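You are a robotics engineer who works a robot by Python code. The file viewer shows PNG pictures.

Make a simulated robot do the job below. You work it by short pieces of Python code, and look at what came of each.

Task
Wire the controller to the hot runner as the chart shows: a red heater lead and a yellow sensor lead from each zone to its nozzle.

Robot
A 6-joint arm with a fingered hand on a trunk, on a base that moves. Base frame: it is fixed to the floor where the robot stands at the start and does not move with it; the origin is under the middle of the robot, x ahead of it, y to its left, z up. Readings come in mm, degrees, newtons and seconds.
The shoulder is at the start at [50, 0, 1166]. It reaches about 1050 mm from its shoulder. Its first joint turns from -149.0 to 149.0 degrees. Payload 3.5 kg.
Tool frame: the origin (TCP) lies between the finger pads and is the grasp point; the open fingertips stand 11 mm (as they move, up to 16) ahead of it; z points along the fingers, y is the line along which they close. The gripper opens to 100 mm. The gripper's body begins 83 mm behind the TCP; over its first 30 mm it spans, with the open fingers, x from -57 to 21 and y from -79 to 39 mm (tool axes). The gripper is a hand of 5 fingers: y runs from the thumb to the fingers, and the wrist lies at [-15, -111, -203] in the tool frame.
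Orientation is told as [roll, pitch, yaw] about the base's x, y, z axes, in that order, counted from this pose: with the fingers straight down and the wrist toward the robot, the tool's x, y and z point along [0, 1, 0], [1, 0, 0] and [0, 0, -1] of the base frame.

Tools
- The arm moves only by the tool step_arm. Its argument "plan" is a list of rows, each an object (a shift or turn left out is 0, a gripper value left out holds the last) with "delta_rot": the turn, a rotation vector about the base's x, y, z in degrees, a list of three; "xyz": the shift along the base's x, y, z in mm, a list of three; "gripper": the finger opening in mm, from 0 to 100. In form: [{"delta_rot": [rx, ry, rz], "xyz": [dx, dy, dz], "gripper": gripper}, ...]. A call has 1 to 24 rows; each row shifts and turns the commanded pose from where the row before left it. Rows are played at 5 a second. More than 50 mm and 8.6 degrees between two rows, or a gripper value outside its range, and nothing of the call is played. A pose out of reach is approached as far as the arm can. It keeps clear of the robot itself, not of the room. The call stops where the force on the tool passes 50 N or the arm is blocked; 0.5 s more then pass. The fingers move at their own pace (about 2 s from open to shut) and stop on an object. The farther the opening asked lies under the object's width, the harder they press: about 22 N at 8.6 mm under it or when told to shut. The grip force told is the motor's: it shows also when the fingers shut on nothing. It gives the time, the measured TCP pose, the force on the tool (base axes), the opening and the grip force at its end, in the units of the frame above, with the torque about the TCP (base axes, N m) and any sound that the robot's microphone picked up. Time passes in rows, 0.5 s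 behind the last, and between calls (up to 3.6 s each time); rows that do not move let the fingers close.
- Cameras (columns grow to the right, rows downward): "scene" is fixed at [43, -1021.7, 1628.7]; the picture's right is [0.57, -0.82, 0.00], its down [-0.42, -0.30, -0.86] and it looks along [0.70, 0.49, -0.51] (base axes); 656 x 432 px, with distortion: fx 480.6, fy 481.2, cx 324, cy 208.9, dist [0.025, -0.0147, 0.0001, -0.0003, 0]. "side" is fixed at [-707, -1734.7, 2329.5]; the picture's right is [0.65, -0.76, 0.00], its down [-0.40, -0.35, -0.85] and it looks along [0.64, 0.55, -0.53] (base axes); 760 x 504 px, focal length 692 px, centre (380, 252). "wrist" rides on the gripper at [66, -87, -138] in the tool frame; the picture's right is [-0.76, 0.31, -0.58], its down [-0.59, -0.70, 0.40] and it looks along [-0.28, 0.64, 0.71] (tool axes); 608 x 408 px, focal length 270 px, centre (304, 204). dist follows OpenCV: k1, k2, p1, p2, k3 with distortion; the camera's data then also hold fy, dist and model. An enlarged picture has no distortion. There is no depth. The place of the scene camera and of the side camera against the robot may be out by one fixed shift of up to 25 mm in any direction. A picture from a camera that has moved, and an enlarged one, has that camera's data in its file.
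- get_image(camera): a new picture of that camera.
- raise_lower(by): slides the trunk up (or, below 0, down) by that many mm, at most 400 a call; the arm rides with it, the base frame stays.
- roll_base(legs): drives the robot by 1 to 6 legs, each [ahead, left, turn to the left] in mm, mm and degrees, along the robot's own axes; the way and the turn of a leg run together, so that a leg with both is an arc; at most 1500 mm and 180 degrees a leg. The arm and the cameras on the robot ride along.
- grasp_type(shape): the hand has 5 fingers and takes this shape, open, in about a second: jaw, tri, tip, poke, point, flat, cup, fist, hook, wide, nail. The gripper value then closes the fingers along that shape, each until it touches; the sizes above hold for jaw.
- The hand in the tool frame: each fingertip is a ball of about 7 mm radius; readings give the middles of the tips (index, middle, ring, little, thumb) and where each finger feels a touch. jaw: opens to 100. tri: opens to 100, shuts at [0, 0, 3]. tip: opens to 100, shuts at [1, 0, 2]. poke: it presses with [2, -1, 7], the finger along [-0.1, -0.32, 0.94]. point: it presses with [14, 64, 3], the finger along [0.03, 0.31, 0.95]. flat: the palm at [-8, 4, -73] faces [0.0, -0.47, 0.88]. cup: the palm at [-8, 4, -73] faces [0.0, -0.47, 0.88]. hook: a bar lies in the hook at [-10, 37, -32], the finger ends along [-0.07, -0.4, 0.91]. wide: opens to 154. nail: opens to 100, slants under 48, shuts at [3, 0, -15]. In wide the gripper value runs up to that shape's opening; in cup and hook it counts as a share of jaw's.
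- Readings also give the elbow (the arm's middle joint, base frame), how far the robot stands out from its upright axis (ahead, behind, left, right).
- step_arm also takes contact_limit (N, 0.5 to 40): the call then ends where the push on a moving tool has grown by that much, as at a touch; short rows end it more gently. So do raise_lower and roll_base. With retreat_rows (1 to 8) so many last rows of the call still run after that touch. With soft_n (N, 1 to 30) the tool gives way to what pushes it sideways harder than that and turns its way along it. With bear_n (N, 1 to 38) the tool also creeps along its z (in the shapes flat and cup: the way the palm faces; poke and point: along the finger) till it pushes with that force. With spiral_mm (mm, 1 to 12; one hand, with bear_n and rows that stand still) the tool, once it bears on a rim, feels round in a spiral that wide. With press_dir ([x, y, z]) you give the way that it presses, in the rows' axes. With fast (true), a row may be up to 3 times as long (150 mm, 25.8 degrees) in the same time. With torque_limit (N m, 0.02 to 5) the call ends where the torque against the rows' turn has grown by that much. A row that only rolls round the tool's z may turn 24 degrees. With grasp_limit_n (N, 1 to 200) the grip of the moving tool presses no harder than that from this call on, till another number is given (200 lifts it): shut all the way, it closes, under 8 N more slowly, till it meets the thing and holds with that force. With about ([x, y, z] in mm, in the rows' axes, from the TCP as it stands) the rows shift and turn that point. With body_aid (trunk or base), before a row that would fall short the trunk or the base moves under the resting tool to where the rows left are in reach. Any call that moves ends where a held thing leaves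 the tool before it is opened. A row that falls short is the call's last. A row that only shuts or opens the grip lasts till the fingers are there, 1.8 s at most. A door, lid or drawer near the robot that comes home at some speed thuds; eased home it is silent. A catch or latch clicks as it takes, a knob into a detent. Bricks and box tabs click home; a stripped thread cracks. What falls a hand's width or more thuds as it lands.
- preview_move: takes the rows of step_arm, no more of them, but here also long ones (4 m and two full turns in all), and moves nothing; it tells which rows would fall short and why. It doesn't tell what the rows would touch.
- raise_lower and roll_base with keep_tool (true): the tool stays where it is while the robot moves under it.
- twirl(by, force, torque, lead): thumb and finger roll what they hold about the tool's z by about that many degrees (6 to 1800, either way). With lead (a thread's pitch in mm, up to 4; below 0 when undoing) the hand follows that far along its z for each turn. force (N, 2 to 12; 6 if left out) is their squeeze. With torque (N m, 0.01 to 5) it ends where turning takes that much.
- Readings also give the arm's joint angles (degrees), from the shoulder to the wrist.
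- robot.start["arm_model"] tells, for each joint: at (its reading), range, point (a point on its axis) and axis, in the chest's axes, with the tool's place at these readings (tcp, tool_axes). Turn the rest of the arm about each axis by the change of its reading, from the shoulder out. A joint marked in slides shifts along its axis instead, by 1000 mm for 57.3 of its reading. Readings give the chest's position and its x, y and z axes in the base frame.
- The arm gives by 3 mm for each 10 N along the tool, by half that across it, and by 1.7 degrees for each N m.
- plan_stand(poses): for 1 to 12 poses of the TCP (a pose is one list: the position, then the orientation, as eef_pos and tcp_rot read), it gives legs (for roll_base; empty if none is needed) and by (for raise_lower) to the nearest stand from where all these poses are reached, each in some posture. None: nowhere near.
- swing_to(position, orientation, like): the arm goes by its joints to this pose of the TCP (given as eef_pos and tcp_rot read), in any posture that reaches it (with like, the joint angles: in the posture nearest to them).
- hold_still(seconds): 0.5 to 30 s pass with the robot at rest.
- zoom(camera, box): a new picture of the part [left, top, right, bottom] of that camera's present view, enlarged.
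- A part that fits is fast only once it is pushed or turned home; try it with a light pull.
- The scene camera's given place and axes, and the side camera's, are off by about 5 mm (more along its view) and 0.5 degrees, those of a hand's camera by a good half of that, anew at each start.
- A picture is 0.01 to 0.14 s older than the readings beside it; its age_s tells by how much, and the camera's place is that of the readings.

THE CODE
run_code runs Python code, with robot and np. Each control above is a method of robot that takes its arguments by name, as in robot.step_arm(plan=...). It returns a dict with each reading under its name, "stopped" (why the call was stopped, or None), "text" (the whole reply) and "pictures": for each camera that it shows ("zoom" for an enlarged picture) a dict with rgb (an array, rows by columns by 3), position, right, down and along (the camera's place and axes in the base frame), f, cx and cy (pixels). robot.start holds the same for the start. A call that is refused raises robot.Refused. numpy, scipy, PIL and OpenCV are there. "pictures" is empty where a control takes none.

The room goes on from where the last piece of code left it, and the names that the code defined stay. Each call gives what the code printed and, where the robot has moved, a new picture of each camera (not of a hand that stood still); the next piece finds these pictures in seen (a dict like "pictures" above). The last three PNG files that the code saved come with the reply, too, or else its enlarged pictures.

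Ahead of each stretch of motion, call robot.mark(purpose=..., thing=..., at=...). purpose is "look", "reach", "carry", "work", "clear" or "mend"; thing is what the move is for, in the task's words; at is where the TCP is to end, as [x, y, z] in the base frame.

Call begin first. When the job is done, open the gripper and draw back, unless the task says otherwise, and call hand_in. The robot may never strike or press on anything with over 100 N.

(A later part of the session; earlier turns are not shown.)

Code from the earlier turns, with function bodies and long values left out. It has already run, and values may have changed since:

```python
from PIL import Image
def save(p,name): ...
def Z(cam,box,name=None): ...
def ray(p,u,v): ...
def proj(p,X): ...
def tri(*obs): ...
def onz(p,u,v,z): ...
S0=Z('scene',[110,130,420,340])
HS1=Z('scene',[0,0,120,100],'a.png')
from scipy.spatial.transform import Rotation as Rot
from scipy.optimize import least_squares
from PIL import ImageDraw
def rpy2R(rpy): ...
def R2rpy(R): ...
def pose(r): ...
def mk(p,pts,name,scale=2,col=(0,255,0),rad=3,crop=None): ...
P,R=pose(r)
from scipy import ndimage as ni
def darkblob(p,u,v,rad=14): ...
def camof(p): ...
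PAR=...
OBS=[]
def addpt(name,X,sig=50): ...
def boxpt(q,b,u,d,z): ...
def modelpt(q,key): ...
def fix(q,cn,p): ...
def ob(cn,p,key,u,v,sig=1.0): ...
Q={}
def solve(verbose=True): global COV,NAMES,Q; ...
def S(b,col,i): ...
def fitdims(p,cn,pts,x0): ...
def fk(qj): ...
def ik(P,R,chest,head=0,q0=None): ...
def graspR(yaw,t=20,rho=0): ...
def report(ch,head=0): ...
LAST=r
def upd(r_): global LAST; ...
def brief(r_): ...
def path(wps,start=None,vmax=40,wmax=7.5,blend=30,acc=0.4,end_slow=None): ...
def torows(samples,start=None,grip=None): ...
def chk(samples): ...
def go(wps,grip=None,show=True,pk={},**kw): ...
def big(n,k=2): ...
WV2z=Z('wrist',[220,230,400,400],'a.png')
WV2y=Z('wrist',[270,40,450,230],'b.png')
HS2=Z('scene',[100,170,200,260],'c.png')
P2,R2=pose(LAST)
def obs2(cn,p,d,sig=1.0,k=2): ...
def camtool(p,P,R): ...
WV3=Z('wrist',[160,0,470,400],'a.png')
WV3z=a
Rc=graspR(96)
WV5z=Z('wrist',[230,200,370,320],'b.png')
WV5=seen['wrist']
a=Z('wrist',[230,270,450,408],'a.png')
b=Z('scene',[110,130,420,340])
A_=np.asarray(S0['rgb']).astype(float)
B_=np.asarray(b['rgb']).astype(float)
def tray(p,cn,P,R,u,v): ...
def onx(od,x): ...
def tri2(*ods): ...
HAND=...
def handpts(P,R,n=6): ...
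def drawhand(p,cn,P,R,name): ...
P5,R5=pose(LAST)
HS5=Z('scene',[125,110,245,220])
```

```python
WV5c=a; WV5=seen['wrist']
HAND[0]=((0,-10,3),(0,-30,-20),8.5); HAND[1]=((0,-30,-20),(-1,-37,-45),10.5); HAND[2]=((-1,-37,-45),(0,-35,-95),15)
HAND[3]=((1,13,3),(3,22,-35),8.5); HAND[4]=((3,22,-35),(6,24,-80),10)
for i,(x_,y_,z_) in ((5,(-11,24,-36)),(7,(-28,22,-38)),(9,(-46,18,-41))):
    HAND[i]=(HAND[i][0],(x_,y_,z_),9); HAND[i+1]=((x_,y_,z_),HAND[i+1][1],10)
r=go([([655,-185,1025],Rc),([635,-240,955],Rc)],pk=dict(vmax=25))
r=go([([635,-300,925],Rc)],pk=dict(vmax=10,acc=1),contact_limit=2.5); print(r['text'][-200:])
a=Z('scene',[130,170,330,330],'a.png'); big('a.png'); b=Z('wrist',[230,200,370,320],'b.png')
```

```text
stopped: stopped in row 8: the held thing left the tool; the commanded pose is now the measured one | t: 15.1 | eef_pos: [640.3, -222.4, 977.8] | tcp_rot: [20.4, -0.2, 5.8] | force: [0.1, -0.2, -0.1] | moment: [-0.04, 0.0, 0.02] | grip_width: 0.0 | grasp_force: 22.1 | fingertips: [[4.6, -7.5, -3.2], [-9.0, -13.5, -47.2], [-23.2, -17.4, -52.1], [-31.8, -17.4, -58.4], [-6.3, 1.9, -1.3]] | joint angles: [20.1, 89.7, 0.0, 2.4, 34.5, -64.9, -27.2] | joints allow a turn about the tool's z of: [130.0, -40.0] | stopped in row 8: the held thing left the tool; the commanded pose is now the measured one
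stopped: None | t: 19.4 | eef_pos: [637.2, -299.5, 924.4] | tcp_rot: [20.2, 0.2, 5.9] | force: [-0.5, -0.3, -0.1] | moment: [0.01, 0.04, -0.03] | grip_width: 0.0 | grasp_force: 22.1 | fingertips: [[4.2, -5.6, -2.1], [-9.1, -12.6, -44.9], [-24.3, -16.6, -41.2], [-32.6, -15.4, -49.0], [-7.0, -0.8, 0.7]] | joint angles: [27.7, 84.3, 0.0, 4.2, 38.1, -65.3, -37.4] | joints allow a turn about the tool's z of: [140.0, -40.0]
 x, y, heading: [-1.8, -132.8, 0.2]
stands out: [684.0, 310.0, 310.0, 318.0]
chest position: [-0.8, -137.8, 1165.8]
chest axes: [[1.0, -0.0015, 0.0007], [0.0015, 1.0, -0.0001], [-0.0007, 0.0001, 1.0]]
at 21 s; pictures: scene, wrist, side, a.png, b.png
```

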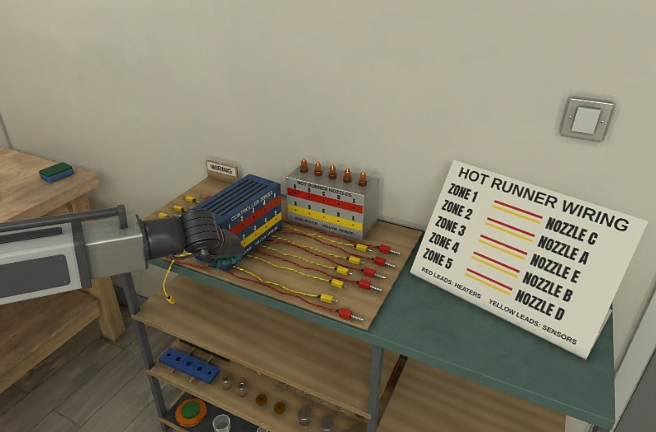

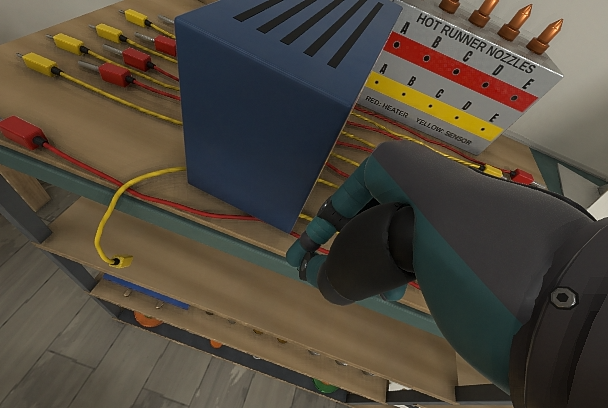

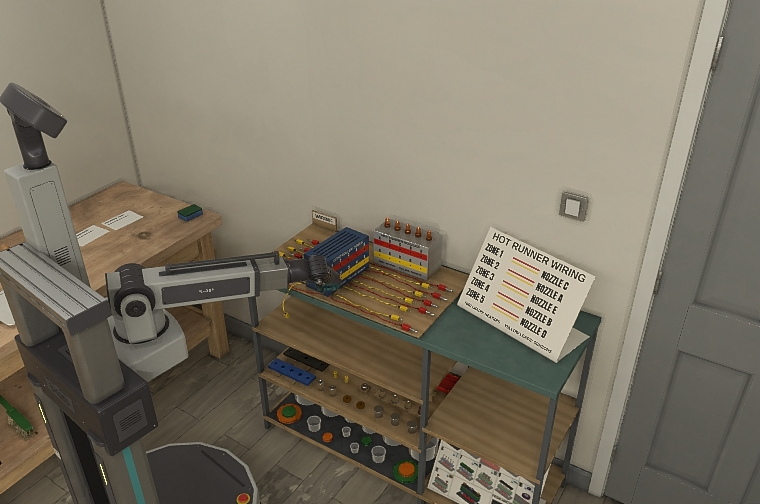

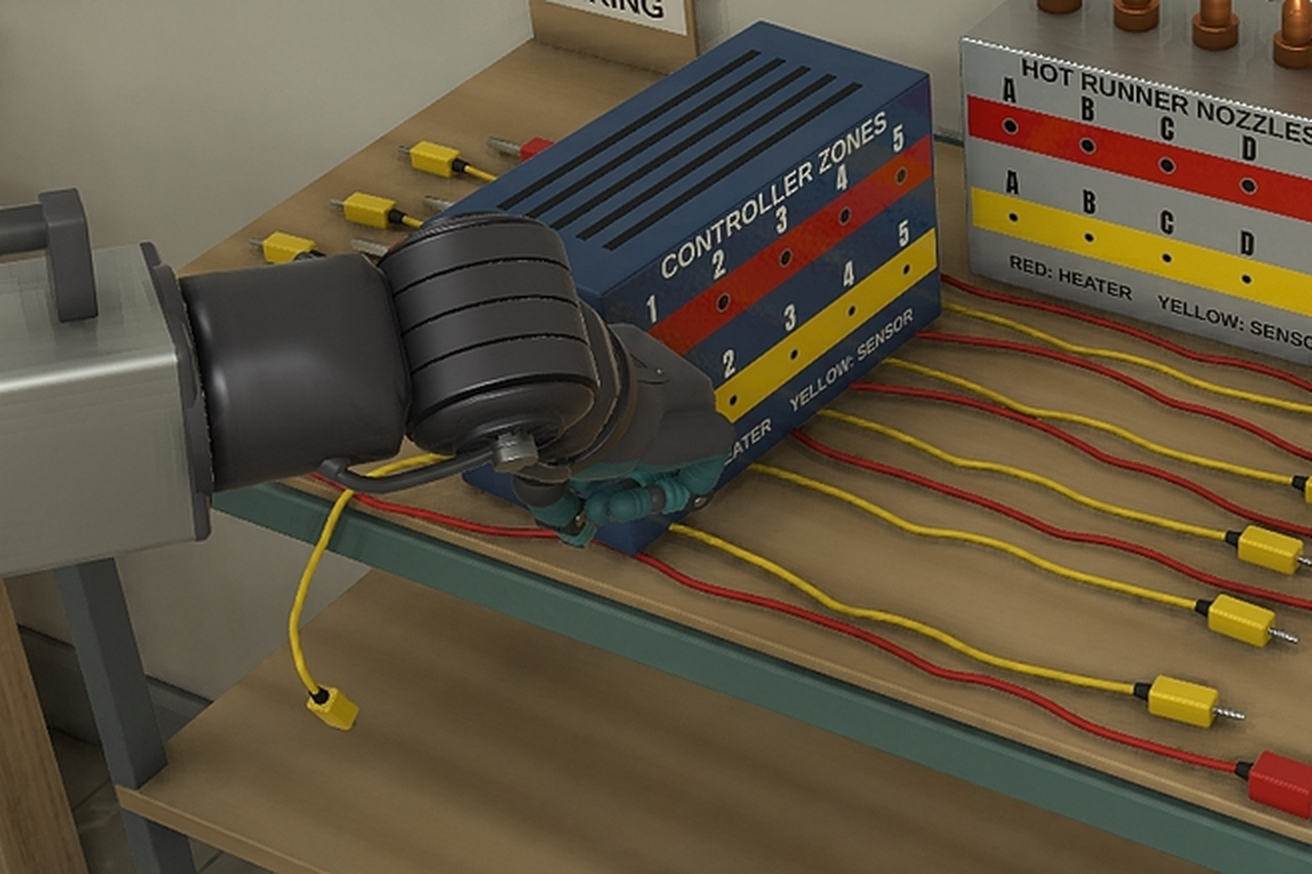

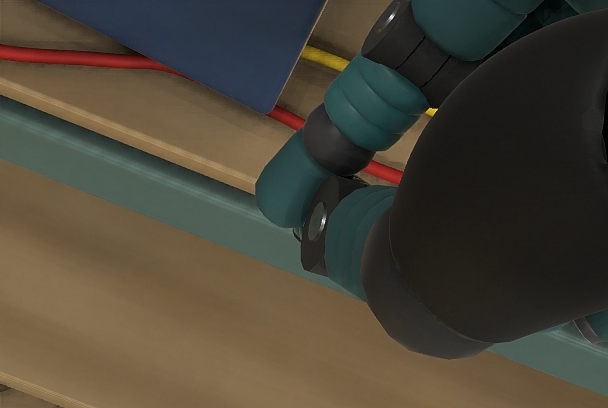

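```python
WV6=seen['wrist']; P6,R6=pose(LAST)
WD=Z('wrist',[70,200,180,290],'a.png'); SD=Z('scene',[145,270,200,315],'b.png'); WV6z=Z('wrist',[80,100,330,270],'c.png'); big('c.png')
```

```text
at 23 s; pictures: a.png, b.png, c.png
```

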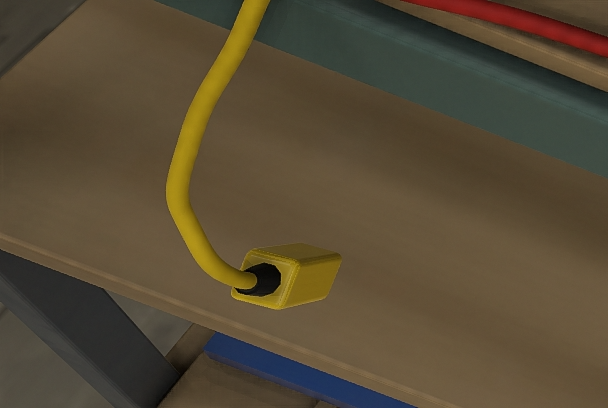

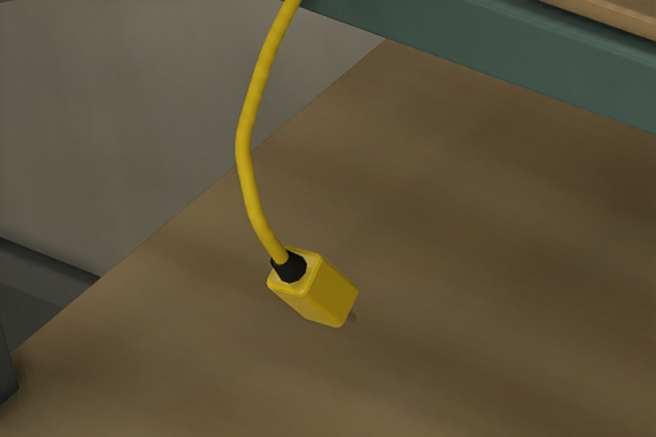

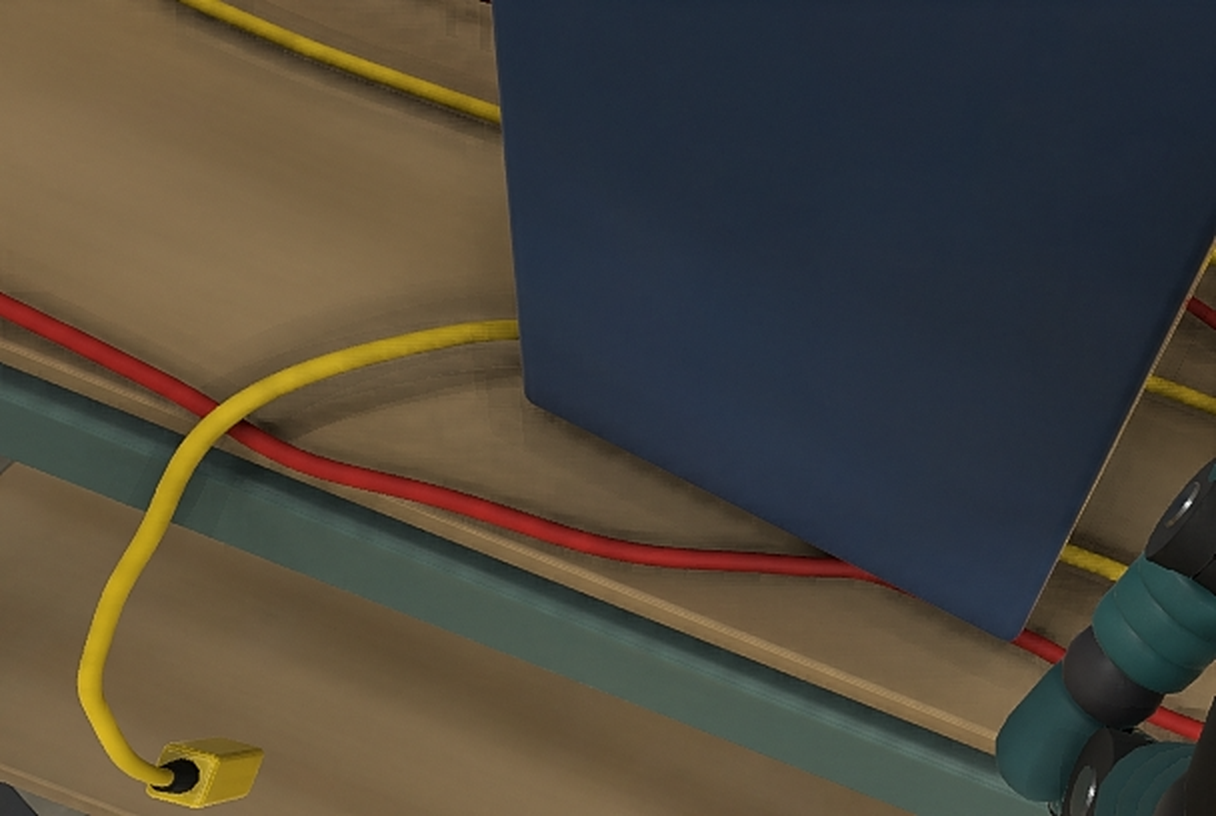

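```python
ims=[];ims2=[]
for i in range(4):
    ims.append(Z('wrist',[60,150,260,290])); ims2.append(Z('scene',[225,215,385,325]))
    r=upd(robot.hold_still(seconds=2.3))
print(r['t'])
def grid(ps,name,cols=2):
    arr=[np.asarray(p['rgb'] if isinstance(p,dict) else p).astype(np.uint8) for p in ps]
    h=max(a.shape[0] for a in arr); w=max(a.shape[1] for a in arr)
    arr=[np.pad(a,((0,h-a.shape[0]),(0,w-a.shape[1]),(0,0))) for a in arr]
    while len(arr)%cols: arr.append(np.zeros_like(arr[0]))
    Image.fromarray(np.vstack([np.hstack(arr[i:i+cols]) for i in range(0,len(arr),cols)])).save(name)
grid(ims,'a.png'); grid(ims2,'b.png')
```

```text
36.4
at 37 s; pictures: scene, wrist, side, a.png, b.png
```

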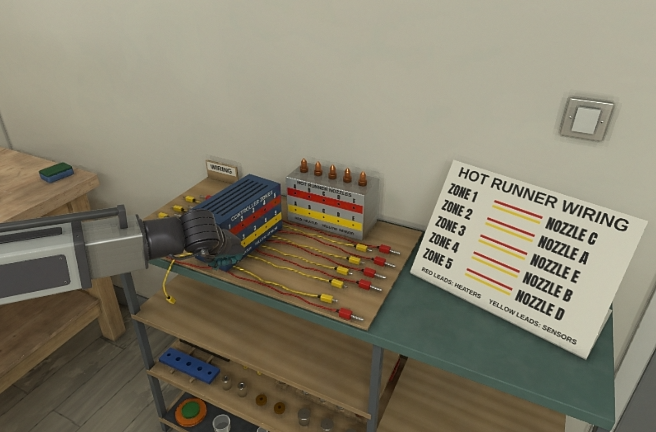

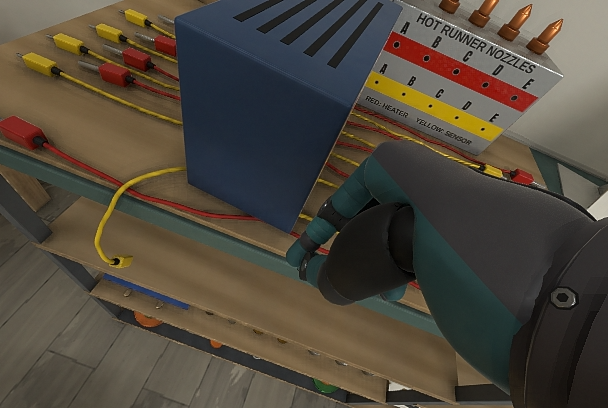

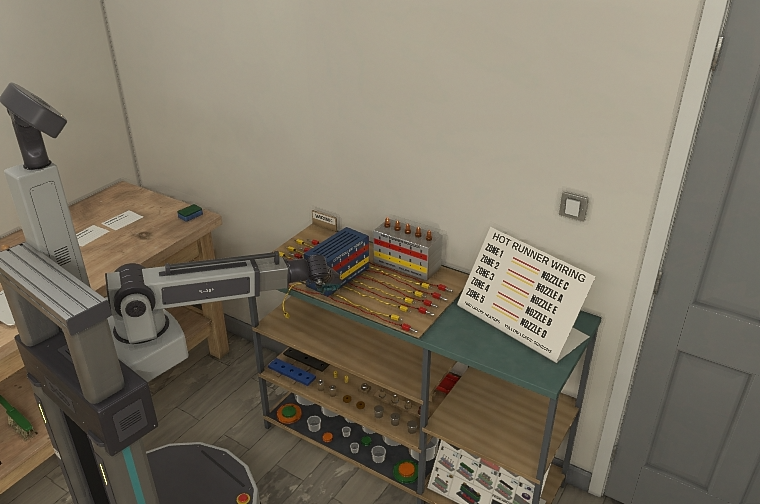

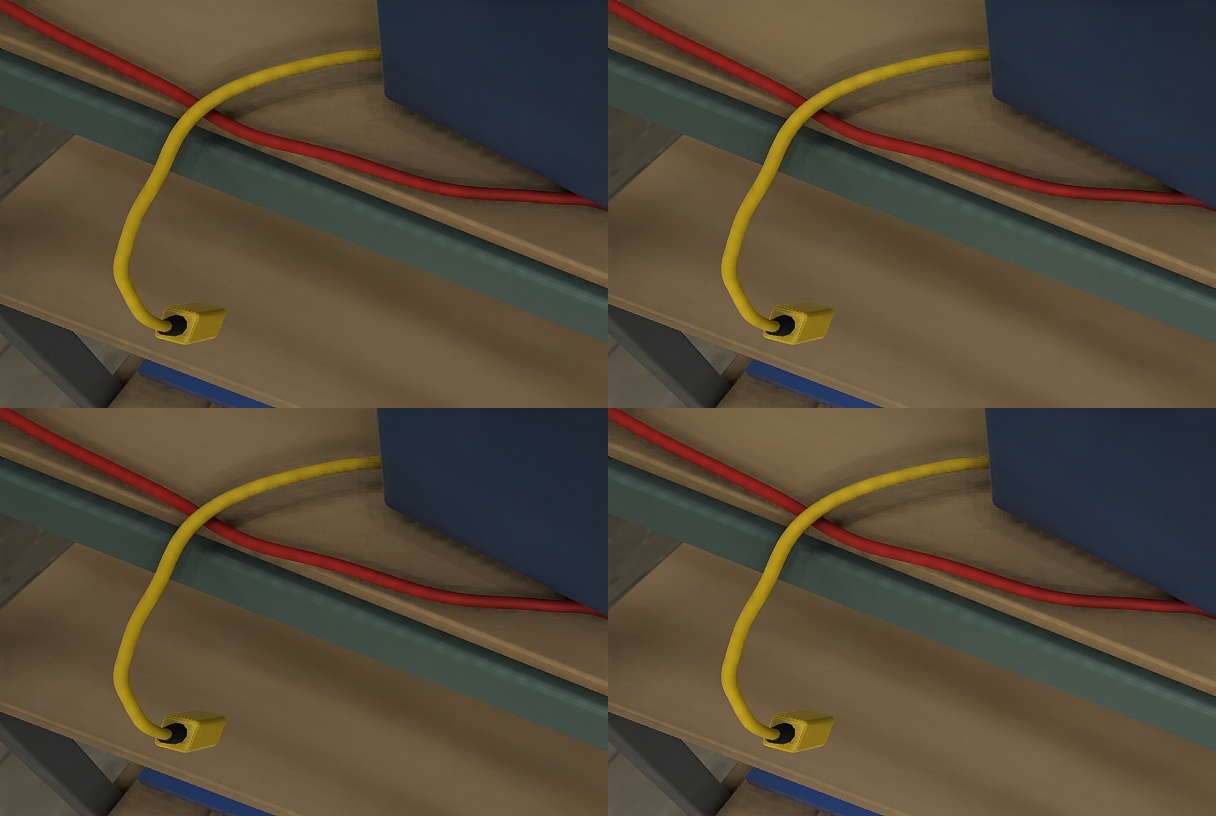

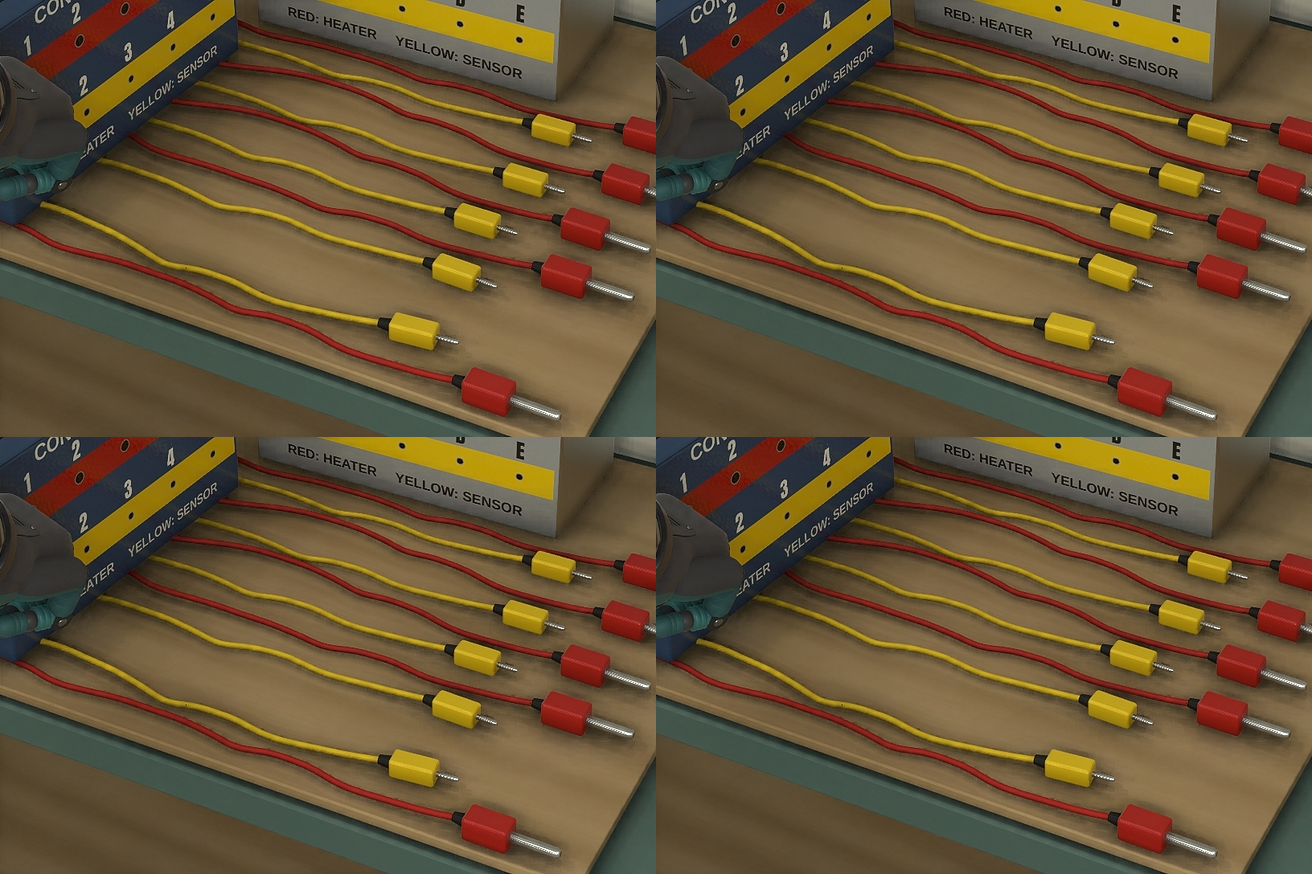

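```python
S1=Z('scene',[110,130,420,340])
A_=np.asarray(S0['rgb']).astype(float);B_=np.asarray(S1['rgb']).astype(float)
Image.fromarray(((A_+B_)/2).astype(np.uint8)).crop([200,160,656,437]).resize((1368,831),Image.LANCZOS).save('a.png')
WV6a=Z('wrist',[340,0,580,170],'b.png'); big('b.png')
WV6b=Z('wrist',[0,0,240,170],'c.png'); big('c.png')
```

```text
at 40 s; pictures: a.png, b.png, c.png
```

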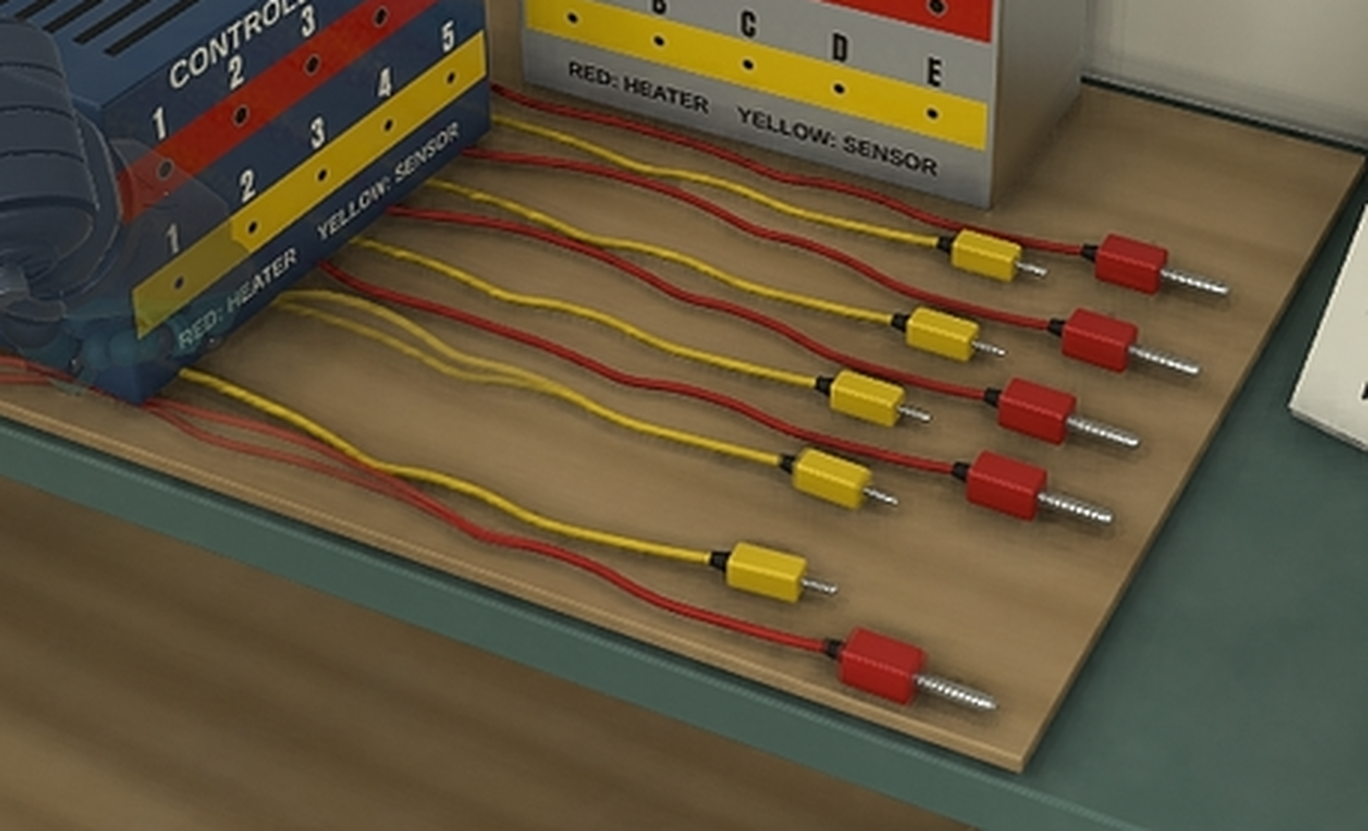

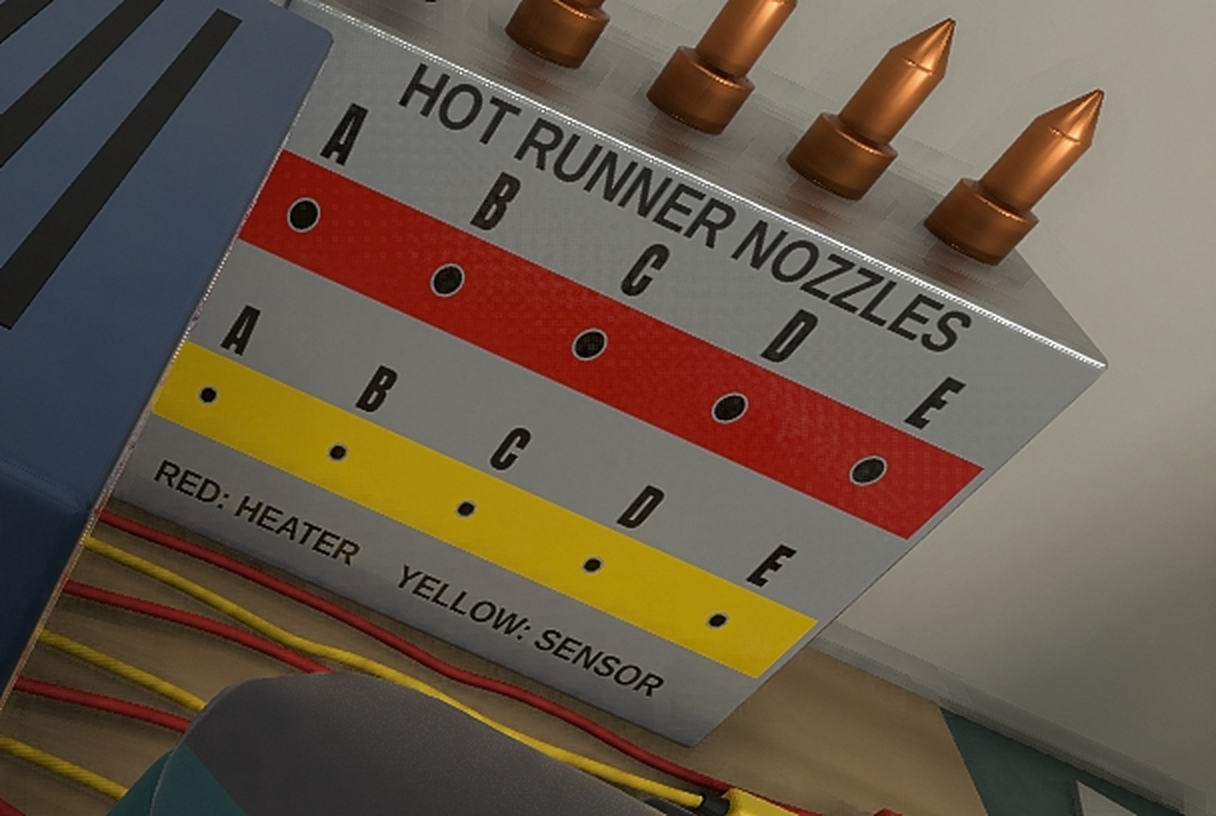

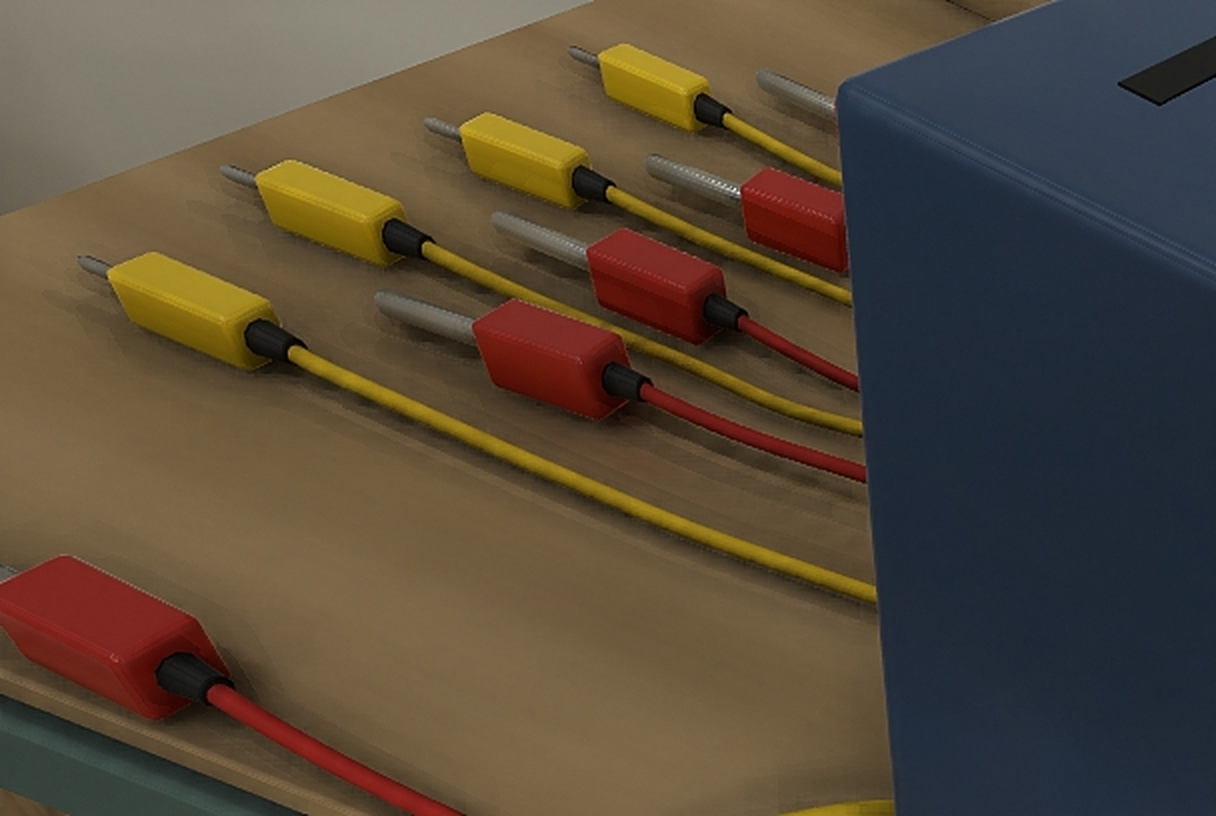

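```python
VIEWS={}
def vid(p):
    k=tuple(np.round(p['position'],2))
    for kk,v in VIEWS.items():
        if np.abs(np.array(kk)-k).max()<0.05: return v
    return None
def addview(p):
    if vid(p) is None:
        v=f'v{len(VIEWS)}'; VIEWS[tuple(np.round(p['position'],2))]=v
        for i in range(3): PAR[f'{v}_t{i}']=(0,0.8); PAR[f'{v}_r{i}']=(0,0.1)
def fix(q,cn,p):
    M=np.array([p['right'],p['down'],p['along']]).T
    u_,_,v_=np.linalg.svd(M); M=u_@v_
    t=np.array([q[f'{cn}_t{i}'] for i in range(3)]); rr=np.array([q[f'{cn}_r{i}'] for i in range(3)])
    if cn=='wrist':
        v=vid(p)
        if v and f'{v}_t0' in q: t=t+[q[f'{v}_t{i}'] for i in range(3)]; rr=rr+[q[f'{v}_r{i}'] for i in range(3)]
    pos=np.array(p['position'])+M@t
    if cn!='wrist': pos=pos+np.array([q[f'sh_t{i}'] for i in range(3)])
    M=M@Rot.from_rotvec(np.radians(rr)).as_matrix()
    o=dict(p); o.update(position=pos,right=M[:,0],down=M[:,1],along=M[:,2]); return o
for col,pts in {'r':[(303,214),(447,280),(589,344),(730,408),(868,470)],'y':[(208,395),(338,453),(466,509),(592,565),(717,621)]}.items():
    for i,(u,v) in enumerate(pts):
        u,v,_=darkblob(WV6a,u/2,v/2); ob('wrist',WV6a,('s','h',col,i),u,v,0.3)
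ob('wrist',WV6a,('k','h',1,0,1),1110/2,366/2,1.5); ob('wrist',WV6a,('k','h',1,0,0),690/2,749/2,1.5); ob('wrist',WV6a,('k','c',1,0,1),335/2,35/2,2)
ob('wrist',WV6b,('k','c',-1,1,1),834/2,84/2,2.5); ob('wrist',WV6z,('k','c',-1,1,0),524/2,402/2,2); ob('wrist',WV6z,('k','c',-1,0,0),1016/2,644/2,2)
obs2('wrist',WV6b,dict(yt2=(80,261),yt3=(222,171),yt4=(425,123),yt5=(569,51),rt2=(378,302),rt3=(494,221),rt4=(649,163),rt5=(759,78),yb2=(296,351),yb5=(725,119),rb1=(217,693)),1.0)
obs2('wrist',WV3,dict(yt1=(493,487),yt2=(550,376),yt3=(568,296),yt4=(625,250),yt5=(642,189),rt3=(686,317),rt4=(715,263),rt5=(716,198),FL=(319,566),BL=(664,97),sTL=(700,9),sTR=(849,77),sBR=(826,124),sBL=(684,54),rb1=(793,738),yb5=(717,224)),0.8)
obs2('wrist',WV3z,dict(yt1=(146,129)),1.5,k=1)
ob('wrist',WV5c,('k','c',-1,1,1),506/2,345/2,2.5); ob('wrist',WV5c,('k','c',-1,1,0),270/2,515/2,2)
for o in OBS:
    if o[0]=='wrist': addview(o[1])
PAR['z0']=(860.5,0.6)
solve()
for b in 'ch':
    for col in 'ry': print(b,col,[S(b,col,i).round(1).tolist() for i in range(5)])
print({v:[round(Q[f'{v}_t{i}'],1) for i in range(3)] for v in VIEWS.values()})
```

```text
z0=860.21±0.55 cx=803.82±1.23 cy=-278.53±1.28 ca=2.71±0.12 hx=978.33±1.46 hy=-375.32±1.43 ha=-81.41±0.12 s=44.92±0.08 zr=99.52±0.34 zy=44.58±0.34 W=238.10±0.67 H=144.35±0.41 Dc=109.08±0.45 Dh=108.00±1.49 sh_t0=0.04±5.08 sh_t1=-11.38±4.87 sh_t2=-1.90±4.32 scene_t0=-0.39±3.61 scene_r0=-0.49±0.06 scene_t1=-2.05±3.67 scene_r1=0.06±0.10 scene_t2=6.04±4.42 scene_r2=0.02±0.06 side_t0=1.21±3.76 side_r0=-0.24±0.06 side_t1=3.17±3.76 side_r1=-0.24±0.10 side_t2=-7.40±4.65 side_r2=0.22±0.06 wrist_t0=-1.54±1.04 wrist_r0=-0.08±0.08 wrist_t1=2.43±0.98 wrist_r1=0.12±0.11 wrist_t2=-6.87±1.01 wrist_r2=0.16±0.10
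rms 0.8 [('wrist', "('b', 'rt2', 7.2)", [2.8, 2.4]), ('wrist', "('k', 'c', 1, 0, 1)", [-2.5, 1.8]), ('wrist', "('b', 'yt3', 5.75)", [4.8, 1.3]), ('wrist', "('b', 'yt4', 5.75)", [3.5, 2.0]), ('wrist', "('b', 'yt3', 5.75)", [2.9, 1.1])]
c r [[714.1, -282.8, 959.7], [758.9, -280.7, 959.7], [803.8, -278.5, 959.7], [848.7, -276.4, 959.7], [893.6, -274.3, 959.7]]
c y [[714.1, -282.8, 904.8], [758.9, -280.7, 904.8], [803.8, -278.5, 904.8], [848.7, -276.4, 904.8], [893.6, -274.3, 904.8]]
h r [[964.9, -286.5, 959.7], [971.6, -330.9, 959.7], [978.3, -375.3, 959.7], [985.0, -419.7, 959.7], [991.8, -464.2, 959.7]]
h y [[964.9, -286.5, 904.8], [971.6, -330.9, 904.8], [978.3, -375.3, 904.8], [985.0, -419.7, 904.8], [991.8, -464.2, 904.8]]
{'v0': [np.float64(-0.3), np.float64(-0.1), np.float64(0.5)], 'v1': [np.float64(0.3), np.float64(0.5), np.float64(-0.1)], 'v2': [np.float64(0.7), np.float64(1.0), np.float64(-0.8)], 'v3': [np.float64(-0.1), np.float64(1.0), np.float64(-0.3)], 'v4': [np.float64(-0.1), np.float64(0.2), np.float64(-0.4)], 'v5': [np.float64(-0.2), np.float64(-0.9), np.float64(0.3)], 'v6': [np.float64(0.0), np.float64(-0.0), np.float64(-0.2)], 'v7': [np.float64(-0.6), np.float64(-2.0), np.float64(0.7)]}
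at 40 s; pictures: none, as the robot has not moved
```

```python
PAR['wrist_t2']=(0,5); PAR['scene_t2']=(0,10); PAR['side_t2']=(0,10)
solve(False)
DIM={'y':dict(L=27.0,W=11.6,Lp=13.8,rp=1.75,Lb=8.7),'r':dict(L=26.6,W=14.5,Lp=29.6,rp=3.17,Lb=9.0)}
from scipy.spatial import ConvexHull
def cmask(p,col):
    im=np.asarray(p['rgb']).astype(float); im=ni.gaussian_filter(im,(0.7,0.7,0)); R_,G_,B_=im[...,0],im[...,1],im[...,2]
    s=R_+G_+B_+1e-6
    if col=='y': return ((G_-B_)/(G_+B_+1e-6)>0.47)&(G_/(R_+1e-6)>0.68)&(R_>G_*0.98)&(R_>45)
    return ((R_-G_)/(R_+G_+1e-6)>0.36)&(R_>45)
SG=np.array([[i,j,k] for i in(-1,1) for j in(-1,1) for k in(-1,1)],float)
RR=1.3
def hull2d(c,C,Rm,col):
    d=DIM[col]; X=C+(SG*[d['L']/2-RR,d['W']/2-RR,d['W']/2-RR])@Rm.T
    uv=proj(c,X); h=ConvexHull(uv); rpx=RR*c['f']/((C-c['position'])@c['along'])*np.sqrt(np.linalg.norm(C-c['position'])/((C-c['position'])@c['along']))
    return uv[h.vertices],rpx
def sdist(poly,pts):
    a=poly; b=np.roll(poly,-1,0); e=b-a
    w=pts[:,None]-a[None]; t=np.clip((w*e).sum(-1)/(e*e).sum(-1),0,1)
    d=np.linalg.norm(w-t[...,None]*e,axis=-1).min(1)
    cr=e[None,:,0]*w[...,1]-e[None,:,1]*w[...,0]
    return np.where((cr>=0).all(1),-d,d)
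def contour(p,col):
    m=cmask(p,col); m=ni.binary_opening(m,iterations=1)
    ed=m&~ni.binary_erosion(m,border_value=1)
    yy,xx=np.nonzero(ed); g=ni.gaussian_filter(m.astype(float),1.5); gy,gx=np.gradient(g)
    n=-np.stack([gx[yy,xx],gy[yy,xx]],1); n/=np.linalg.norm(n,axis=1,keepdims=True)+1e-9
    return np.stack([xx,yy],1)+0.5+0.5*n,n
def fitplug(views,col,C0,R0_,prior=None,kps=(),gates=(4.0,2.0,1.0,0.6),psig=(5,15)):
    """views: list of corrected cameras with rgb; kps: (view index,'tip'/'boot',u,v,sig); gates in mm"""
    d=DIM[col]; cons=[contour(c,col) for c in views]; x=np.zeros(6)
    def PR(x): return C0+x[:3],Rot.from_rotvec(np.radians(x[3:])).as_matrix()@R0_
    for gate in gates:
        C,Rm=PR(x); sel=[]
        for c,(pts,n) in zip(views,cons):
            ppm=c['f']/((C-c['position'])@c['along']); poly,rpx=hull2d(c,C,Rm,col)
            if len(pts)==0: sel.append((pts,ppm)); continue
            sd=sdist(poly,pts)-rpx; gn=(sdist(poly,pts+n*0.5)-sdist(poly,pts-n*0.5))
            k=(np.abs(sd)<max(gate*ppm,1.5))&(gn>(0.6 if gate>1.5 else 0.85)); sel.append((pts[k],ppm))
        def f(x):
            C,Rm=PR(x); res=[]
            for c,(pts,ppm) in zip(views,sel):
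                if len(pts):
                    poly,rpx=hull2d(c,C,Rm,col); res.append((sdist(poly,pts)-rpx)/max(0.8,gate*ppm*0.25)/2.0)
            for vi,k,u,v,s in kps:
                X=C+Rm[:,0]*((d['L']/2+d['Lp']) if k=='tip' else -(d['L']/2+d['Lb']))
                res.append((proj(views[vi],X)-[u,v])/s)
            res.append(x/np.repeat(psig,3))
            if prior: res.append(np.atleast_1d(prior(C,Rm)))
            return np.concatenate(res)
        s=least_squares(f,x,loss='soft_l1',f_scale=0.7); x=s.x
    C,Rm=PR(x)
    return C,Rm,[len(p_) for p_,_ in sel]
def drawplug(c,C,Rm,col,extra=(),k=1):
    d=DIM[col]; im=Image.fromarray(np.asarray(c['rgb']).astype(np.uint8))
    if k!=1: im=im.resize((int(im.width*k),int(im.height*k)),Image.LANCZOS)
    dr=ImageDraw.Draw(im)
    X=proj(c,C+(SG*[d['L']/2,d['W']/2,d['W']/2])@Rm.T)*k
    for i in range(8):
        for j in range(i):
            if np.abs(SG[i]-SG[j]).sum()==2: dr.line([*X[i],*X[j]],fill=(0,255,255))
    for X_ in [C+Rm[:,0]*(d['L']/2+d['Lp']),C-Rm[:,0]*(d['L']/2+d['Lb'])]:
        u,v=proj(c,X_)*k; dr.ellipse([u-2,v-2,u+2,v+2],fill=(255,0,255))
    for X_ in extra:
        u,v=proj(c,X_)*k; dr.ellipse([u-2,v-2,u+2,v+2],fill=(0,255,0))
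    return np.array(im)
WD=Z('wrist',[80,220,160,290]); SD=Z('scene',[150,280,195,315])
cw,cs=fix(Q,'wrist',WD),fix(Q,'scene',SD)
def cen(p,col):
    m=ni.binary_opening(cmask(p,col),iterations=12); yy,xx=np.nonzero(m); return xx.mean(),yy.mean()
C0,e=tri((cw,*cen(cw,'y')),(cs,*cen(cs,'y'))); print(C0,e)
best=[]
for ax in ([0.6,-0.3,-0.75],[0.5,0,-0.85]):
  for ro in (0,30,60):
    ax=np.array(ax)/np.linalg.norm(ax); y_=np.cross([0,0,1],ax); y_/=np.linalg.norm(y_); Rm=np.array([ax,y_,np.cross(ax,y_)]).T@Rot.from_euler('x',ro,degrees=True).as_matrix()
    C,Rm,n=fitplug([cw,cs],'y',C0,Rm,psig=(10,40)); best.append((sum(n),C,Rm)); print(n,C,Rm[:,0]*10)
_,Cd,Rd=max(best,key=lambda t:t[0]); print(Rd.round(2).tolist())
grid([drawplug(cw,Cd,Rd,'y'),drawplug(cs,Cd,Rd,'y')],'a.png')
```

```text
[631.8 -92.6 708.4] [6.5, 6.5]
[46, 140] [ 627.3 -106.4  721.8] [ 3.9 -6.  -7. ]
[0, 252] [ 587.1 -173.   784.4] [ 4.6  1.7 -8.7]
[14, 251] [ 610.5 -135.7  747.8] [ 4.6  0.9 -8.9]
[1, 242] [ 620.2 -120.2  732.8] [ 4.6  0.5 -8.9]
[2, 251] [ 608.8 -138.4  750.5] [ 4.6  1.  -8.9]
[3, 253] [ 606.5 -142.2  754.2] [ 4.6  1.  -8.8]
[[0.46, 0.84, 0.3], [0.09, 0.3, -0.95], [-0.89, 0.46, 0.06]]
at 42 s; pictures: a.png
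```

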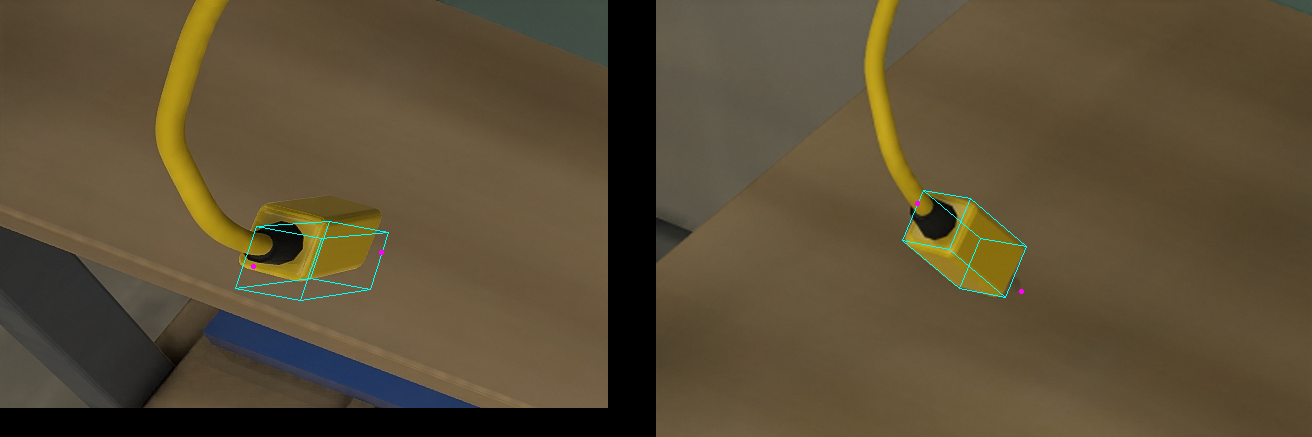

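```python
im=np.asarray(WD['rgb'])
for uv in [(320,205),(345,245),(290,272),(175,110),(400,150),(100,50),(500,350)]: print(uv,im[uv[1],uv[0]])
im=np.asarray(WV5z['rgb'])
for uv in [(260,150),(215,180),(245,185),(100,300),(330,180)]: print(uv,im[uv[1],uv[0]])
def showmask(p,col):
    a=np.asarray(p['rgb']).astype(np.uint8).copy(); m=cmask(p,col); a[m&~ni.binary_erosion(m)]=(0,255,255); return a
grid([showmask(WD,'y'),showmask(SD,'y'),showmask(WV5z,'y'),showmask(WV6b,'r')],'a.png')
print(cen(cw,'y'),cen(cs,'y'))
```

```text
(320, 205) [96 78 31]
(345, 245) [134 107  20]
(290, 272) [162 136  31]
(175, 110) [167 139  20]
(400, 150) [110  91  65]
(100, 50) [90 73 52]
(500, 350) [115  95  68]
(260, 150) [156 131  27]
(215, 180) [149 121  25]
(245, 185) [116  93  11]
(100, 300) [132 109  76]
(330, 180) [162 136  24]
(np.float64(237.10019446245022), np.float64(163.45365311602927)) (np.float64(316.3100858369099), np.float64(249.2310443490701))
at 42 s; pictures: a.png
```

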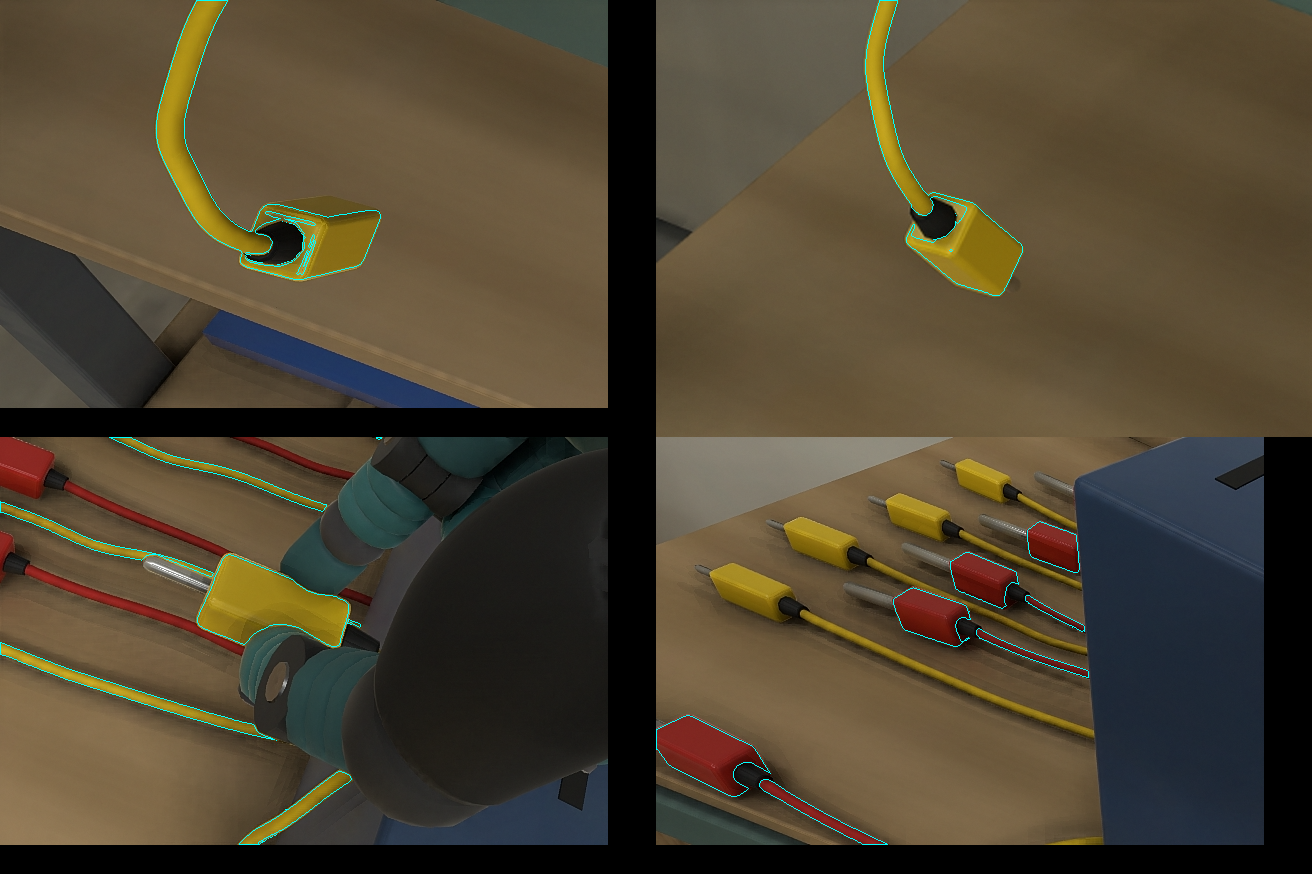

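```python
def cmask(p,col):
    im=np.asarray(p['rgb']).astype(float); im=ni.gaussian_filter(im,(0.7,0.7,0)); R_,G_,B_=im[...,0],im[...,1],im[...,2]
    if col=='y': return ((G_-B_)/(G_+B_+1e-6)>(0.385 if p['rgb'].shape[0]==408 else 0.45))&(G_/(R_+1e-6)>0.68)&(R_>G_*0.98)&(R_>45)
    return ((R_-G_)/(R_+G_+1e-6)>0.36)&(R_>45)
C0,e=tri((cw,313,238),(cs,309,246)); print(C0,e)
Cd,Rd,n=fitplug([cw,cs],'y',C0,Rd,psig=(10,40)); print(Cd,Rd.round(2).tolist(),n)
grid([drawplug(cw,Cd,Rd,'y'),drawplug(cs,Cd,Rd,'y')],'a.png')
c0=fix(Q,'scene',S0)
for nm,(u,v,z_) in dict(FL=(7,229,860),FR=(541,416,860),BR=(655,213,860),shelfFLtop=(3,234,852),shelfFLbot=(8,251,827)).items(): print(nm,onz(c0,u,v,z_))
```

```text
[ 615.2 -128.2  739.9] [0.1, 0.1]
[ 615.1 -128.7  740.8] [[0.5, 0.84, 0.23], [0.11, 0.21, -0.97], [-0.86, 0.51, 0.01]] [322, 189]
FL [603.6  76.8 860. ]
FR [ 718.5 -674.6  860. ]
BR [1131.  -609.9  860. ]
shelfFLtop [599.4  82.5 852. ]
shelfFLbot [597.5  78.2 827. ]
at 42 s; pictures: a.png
```

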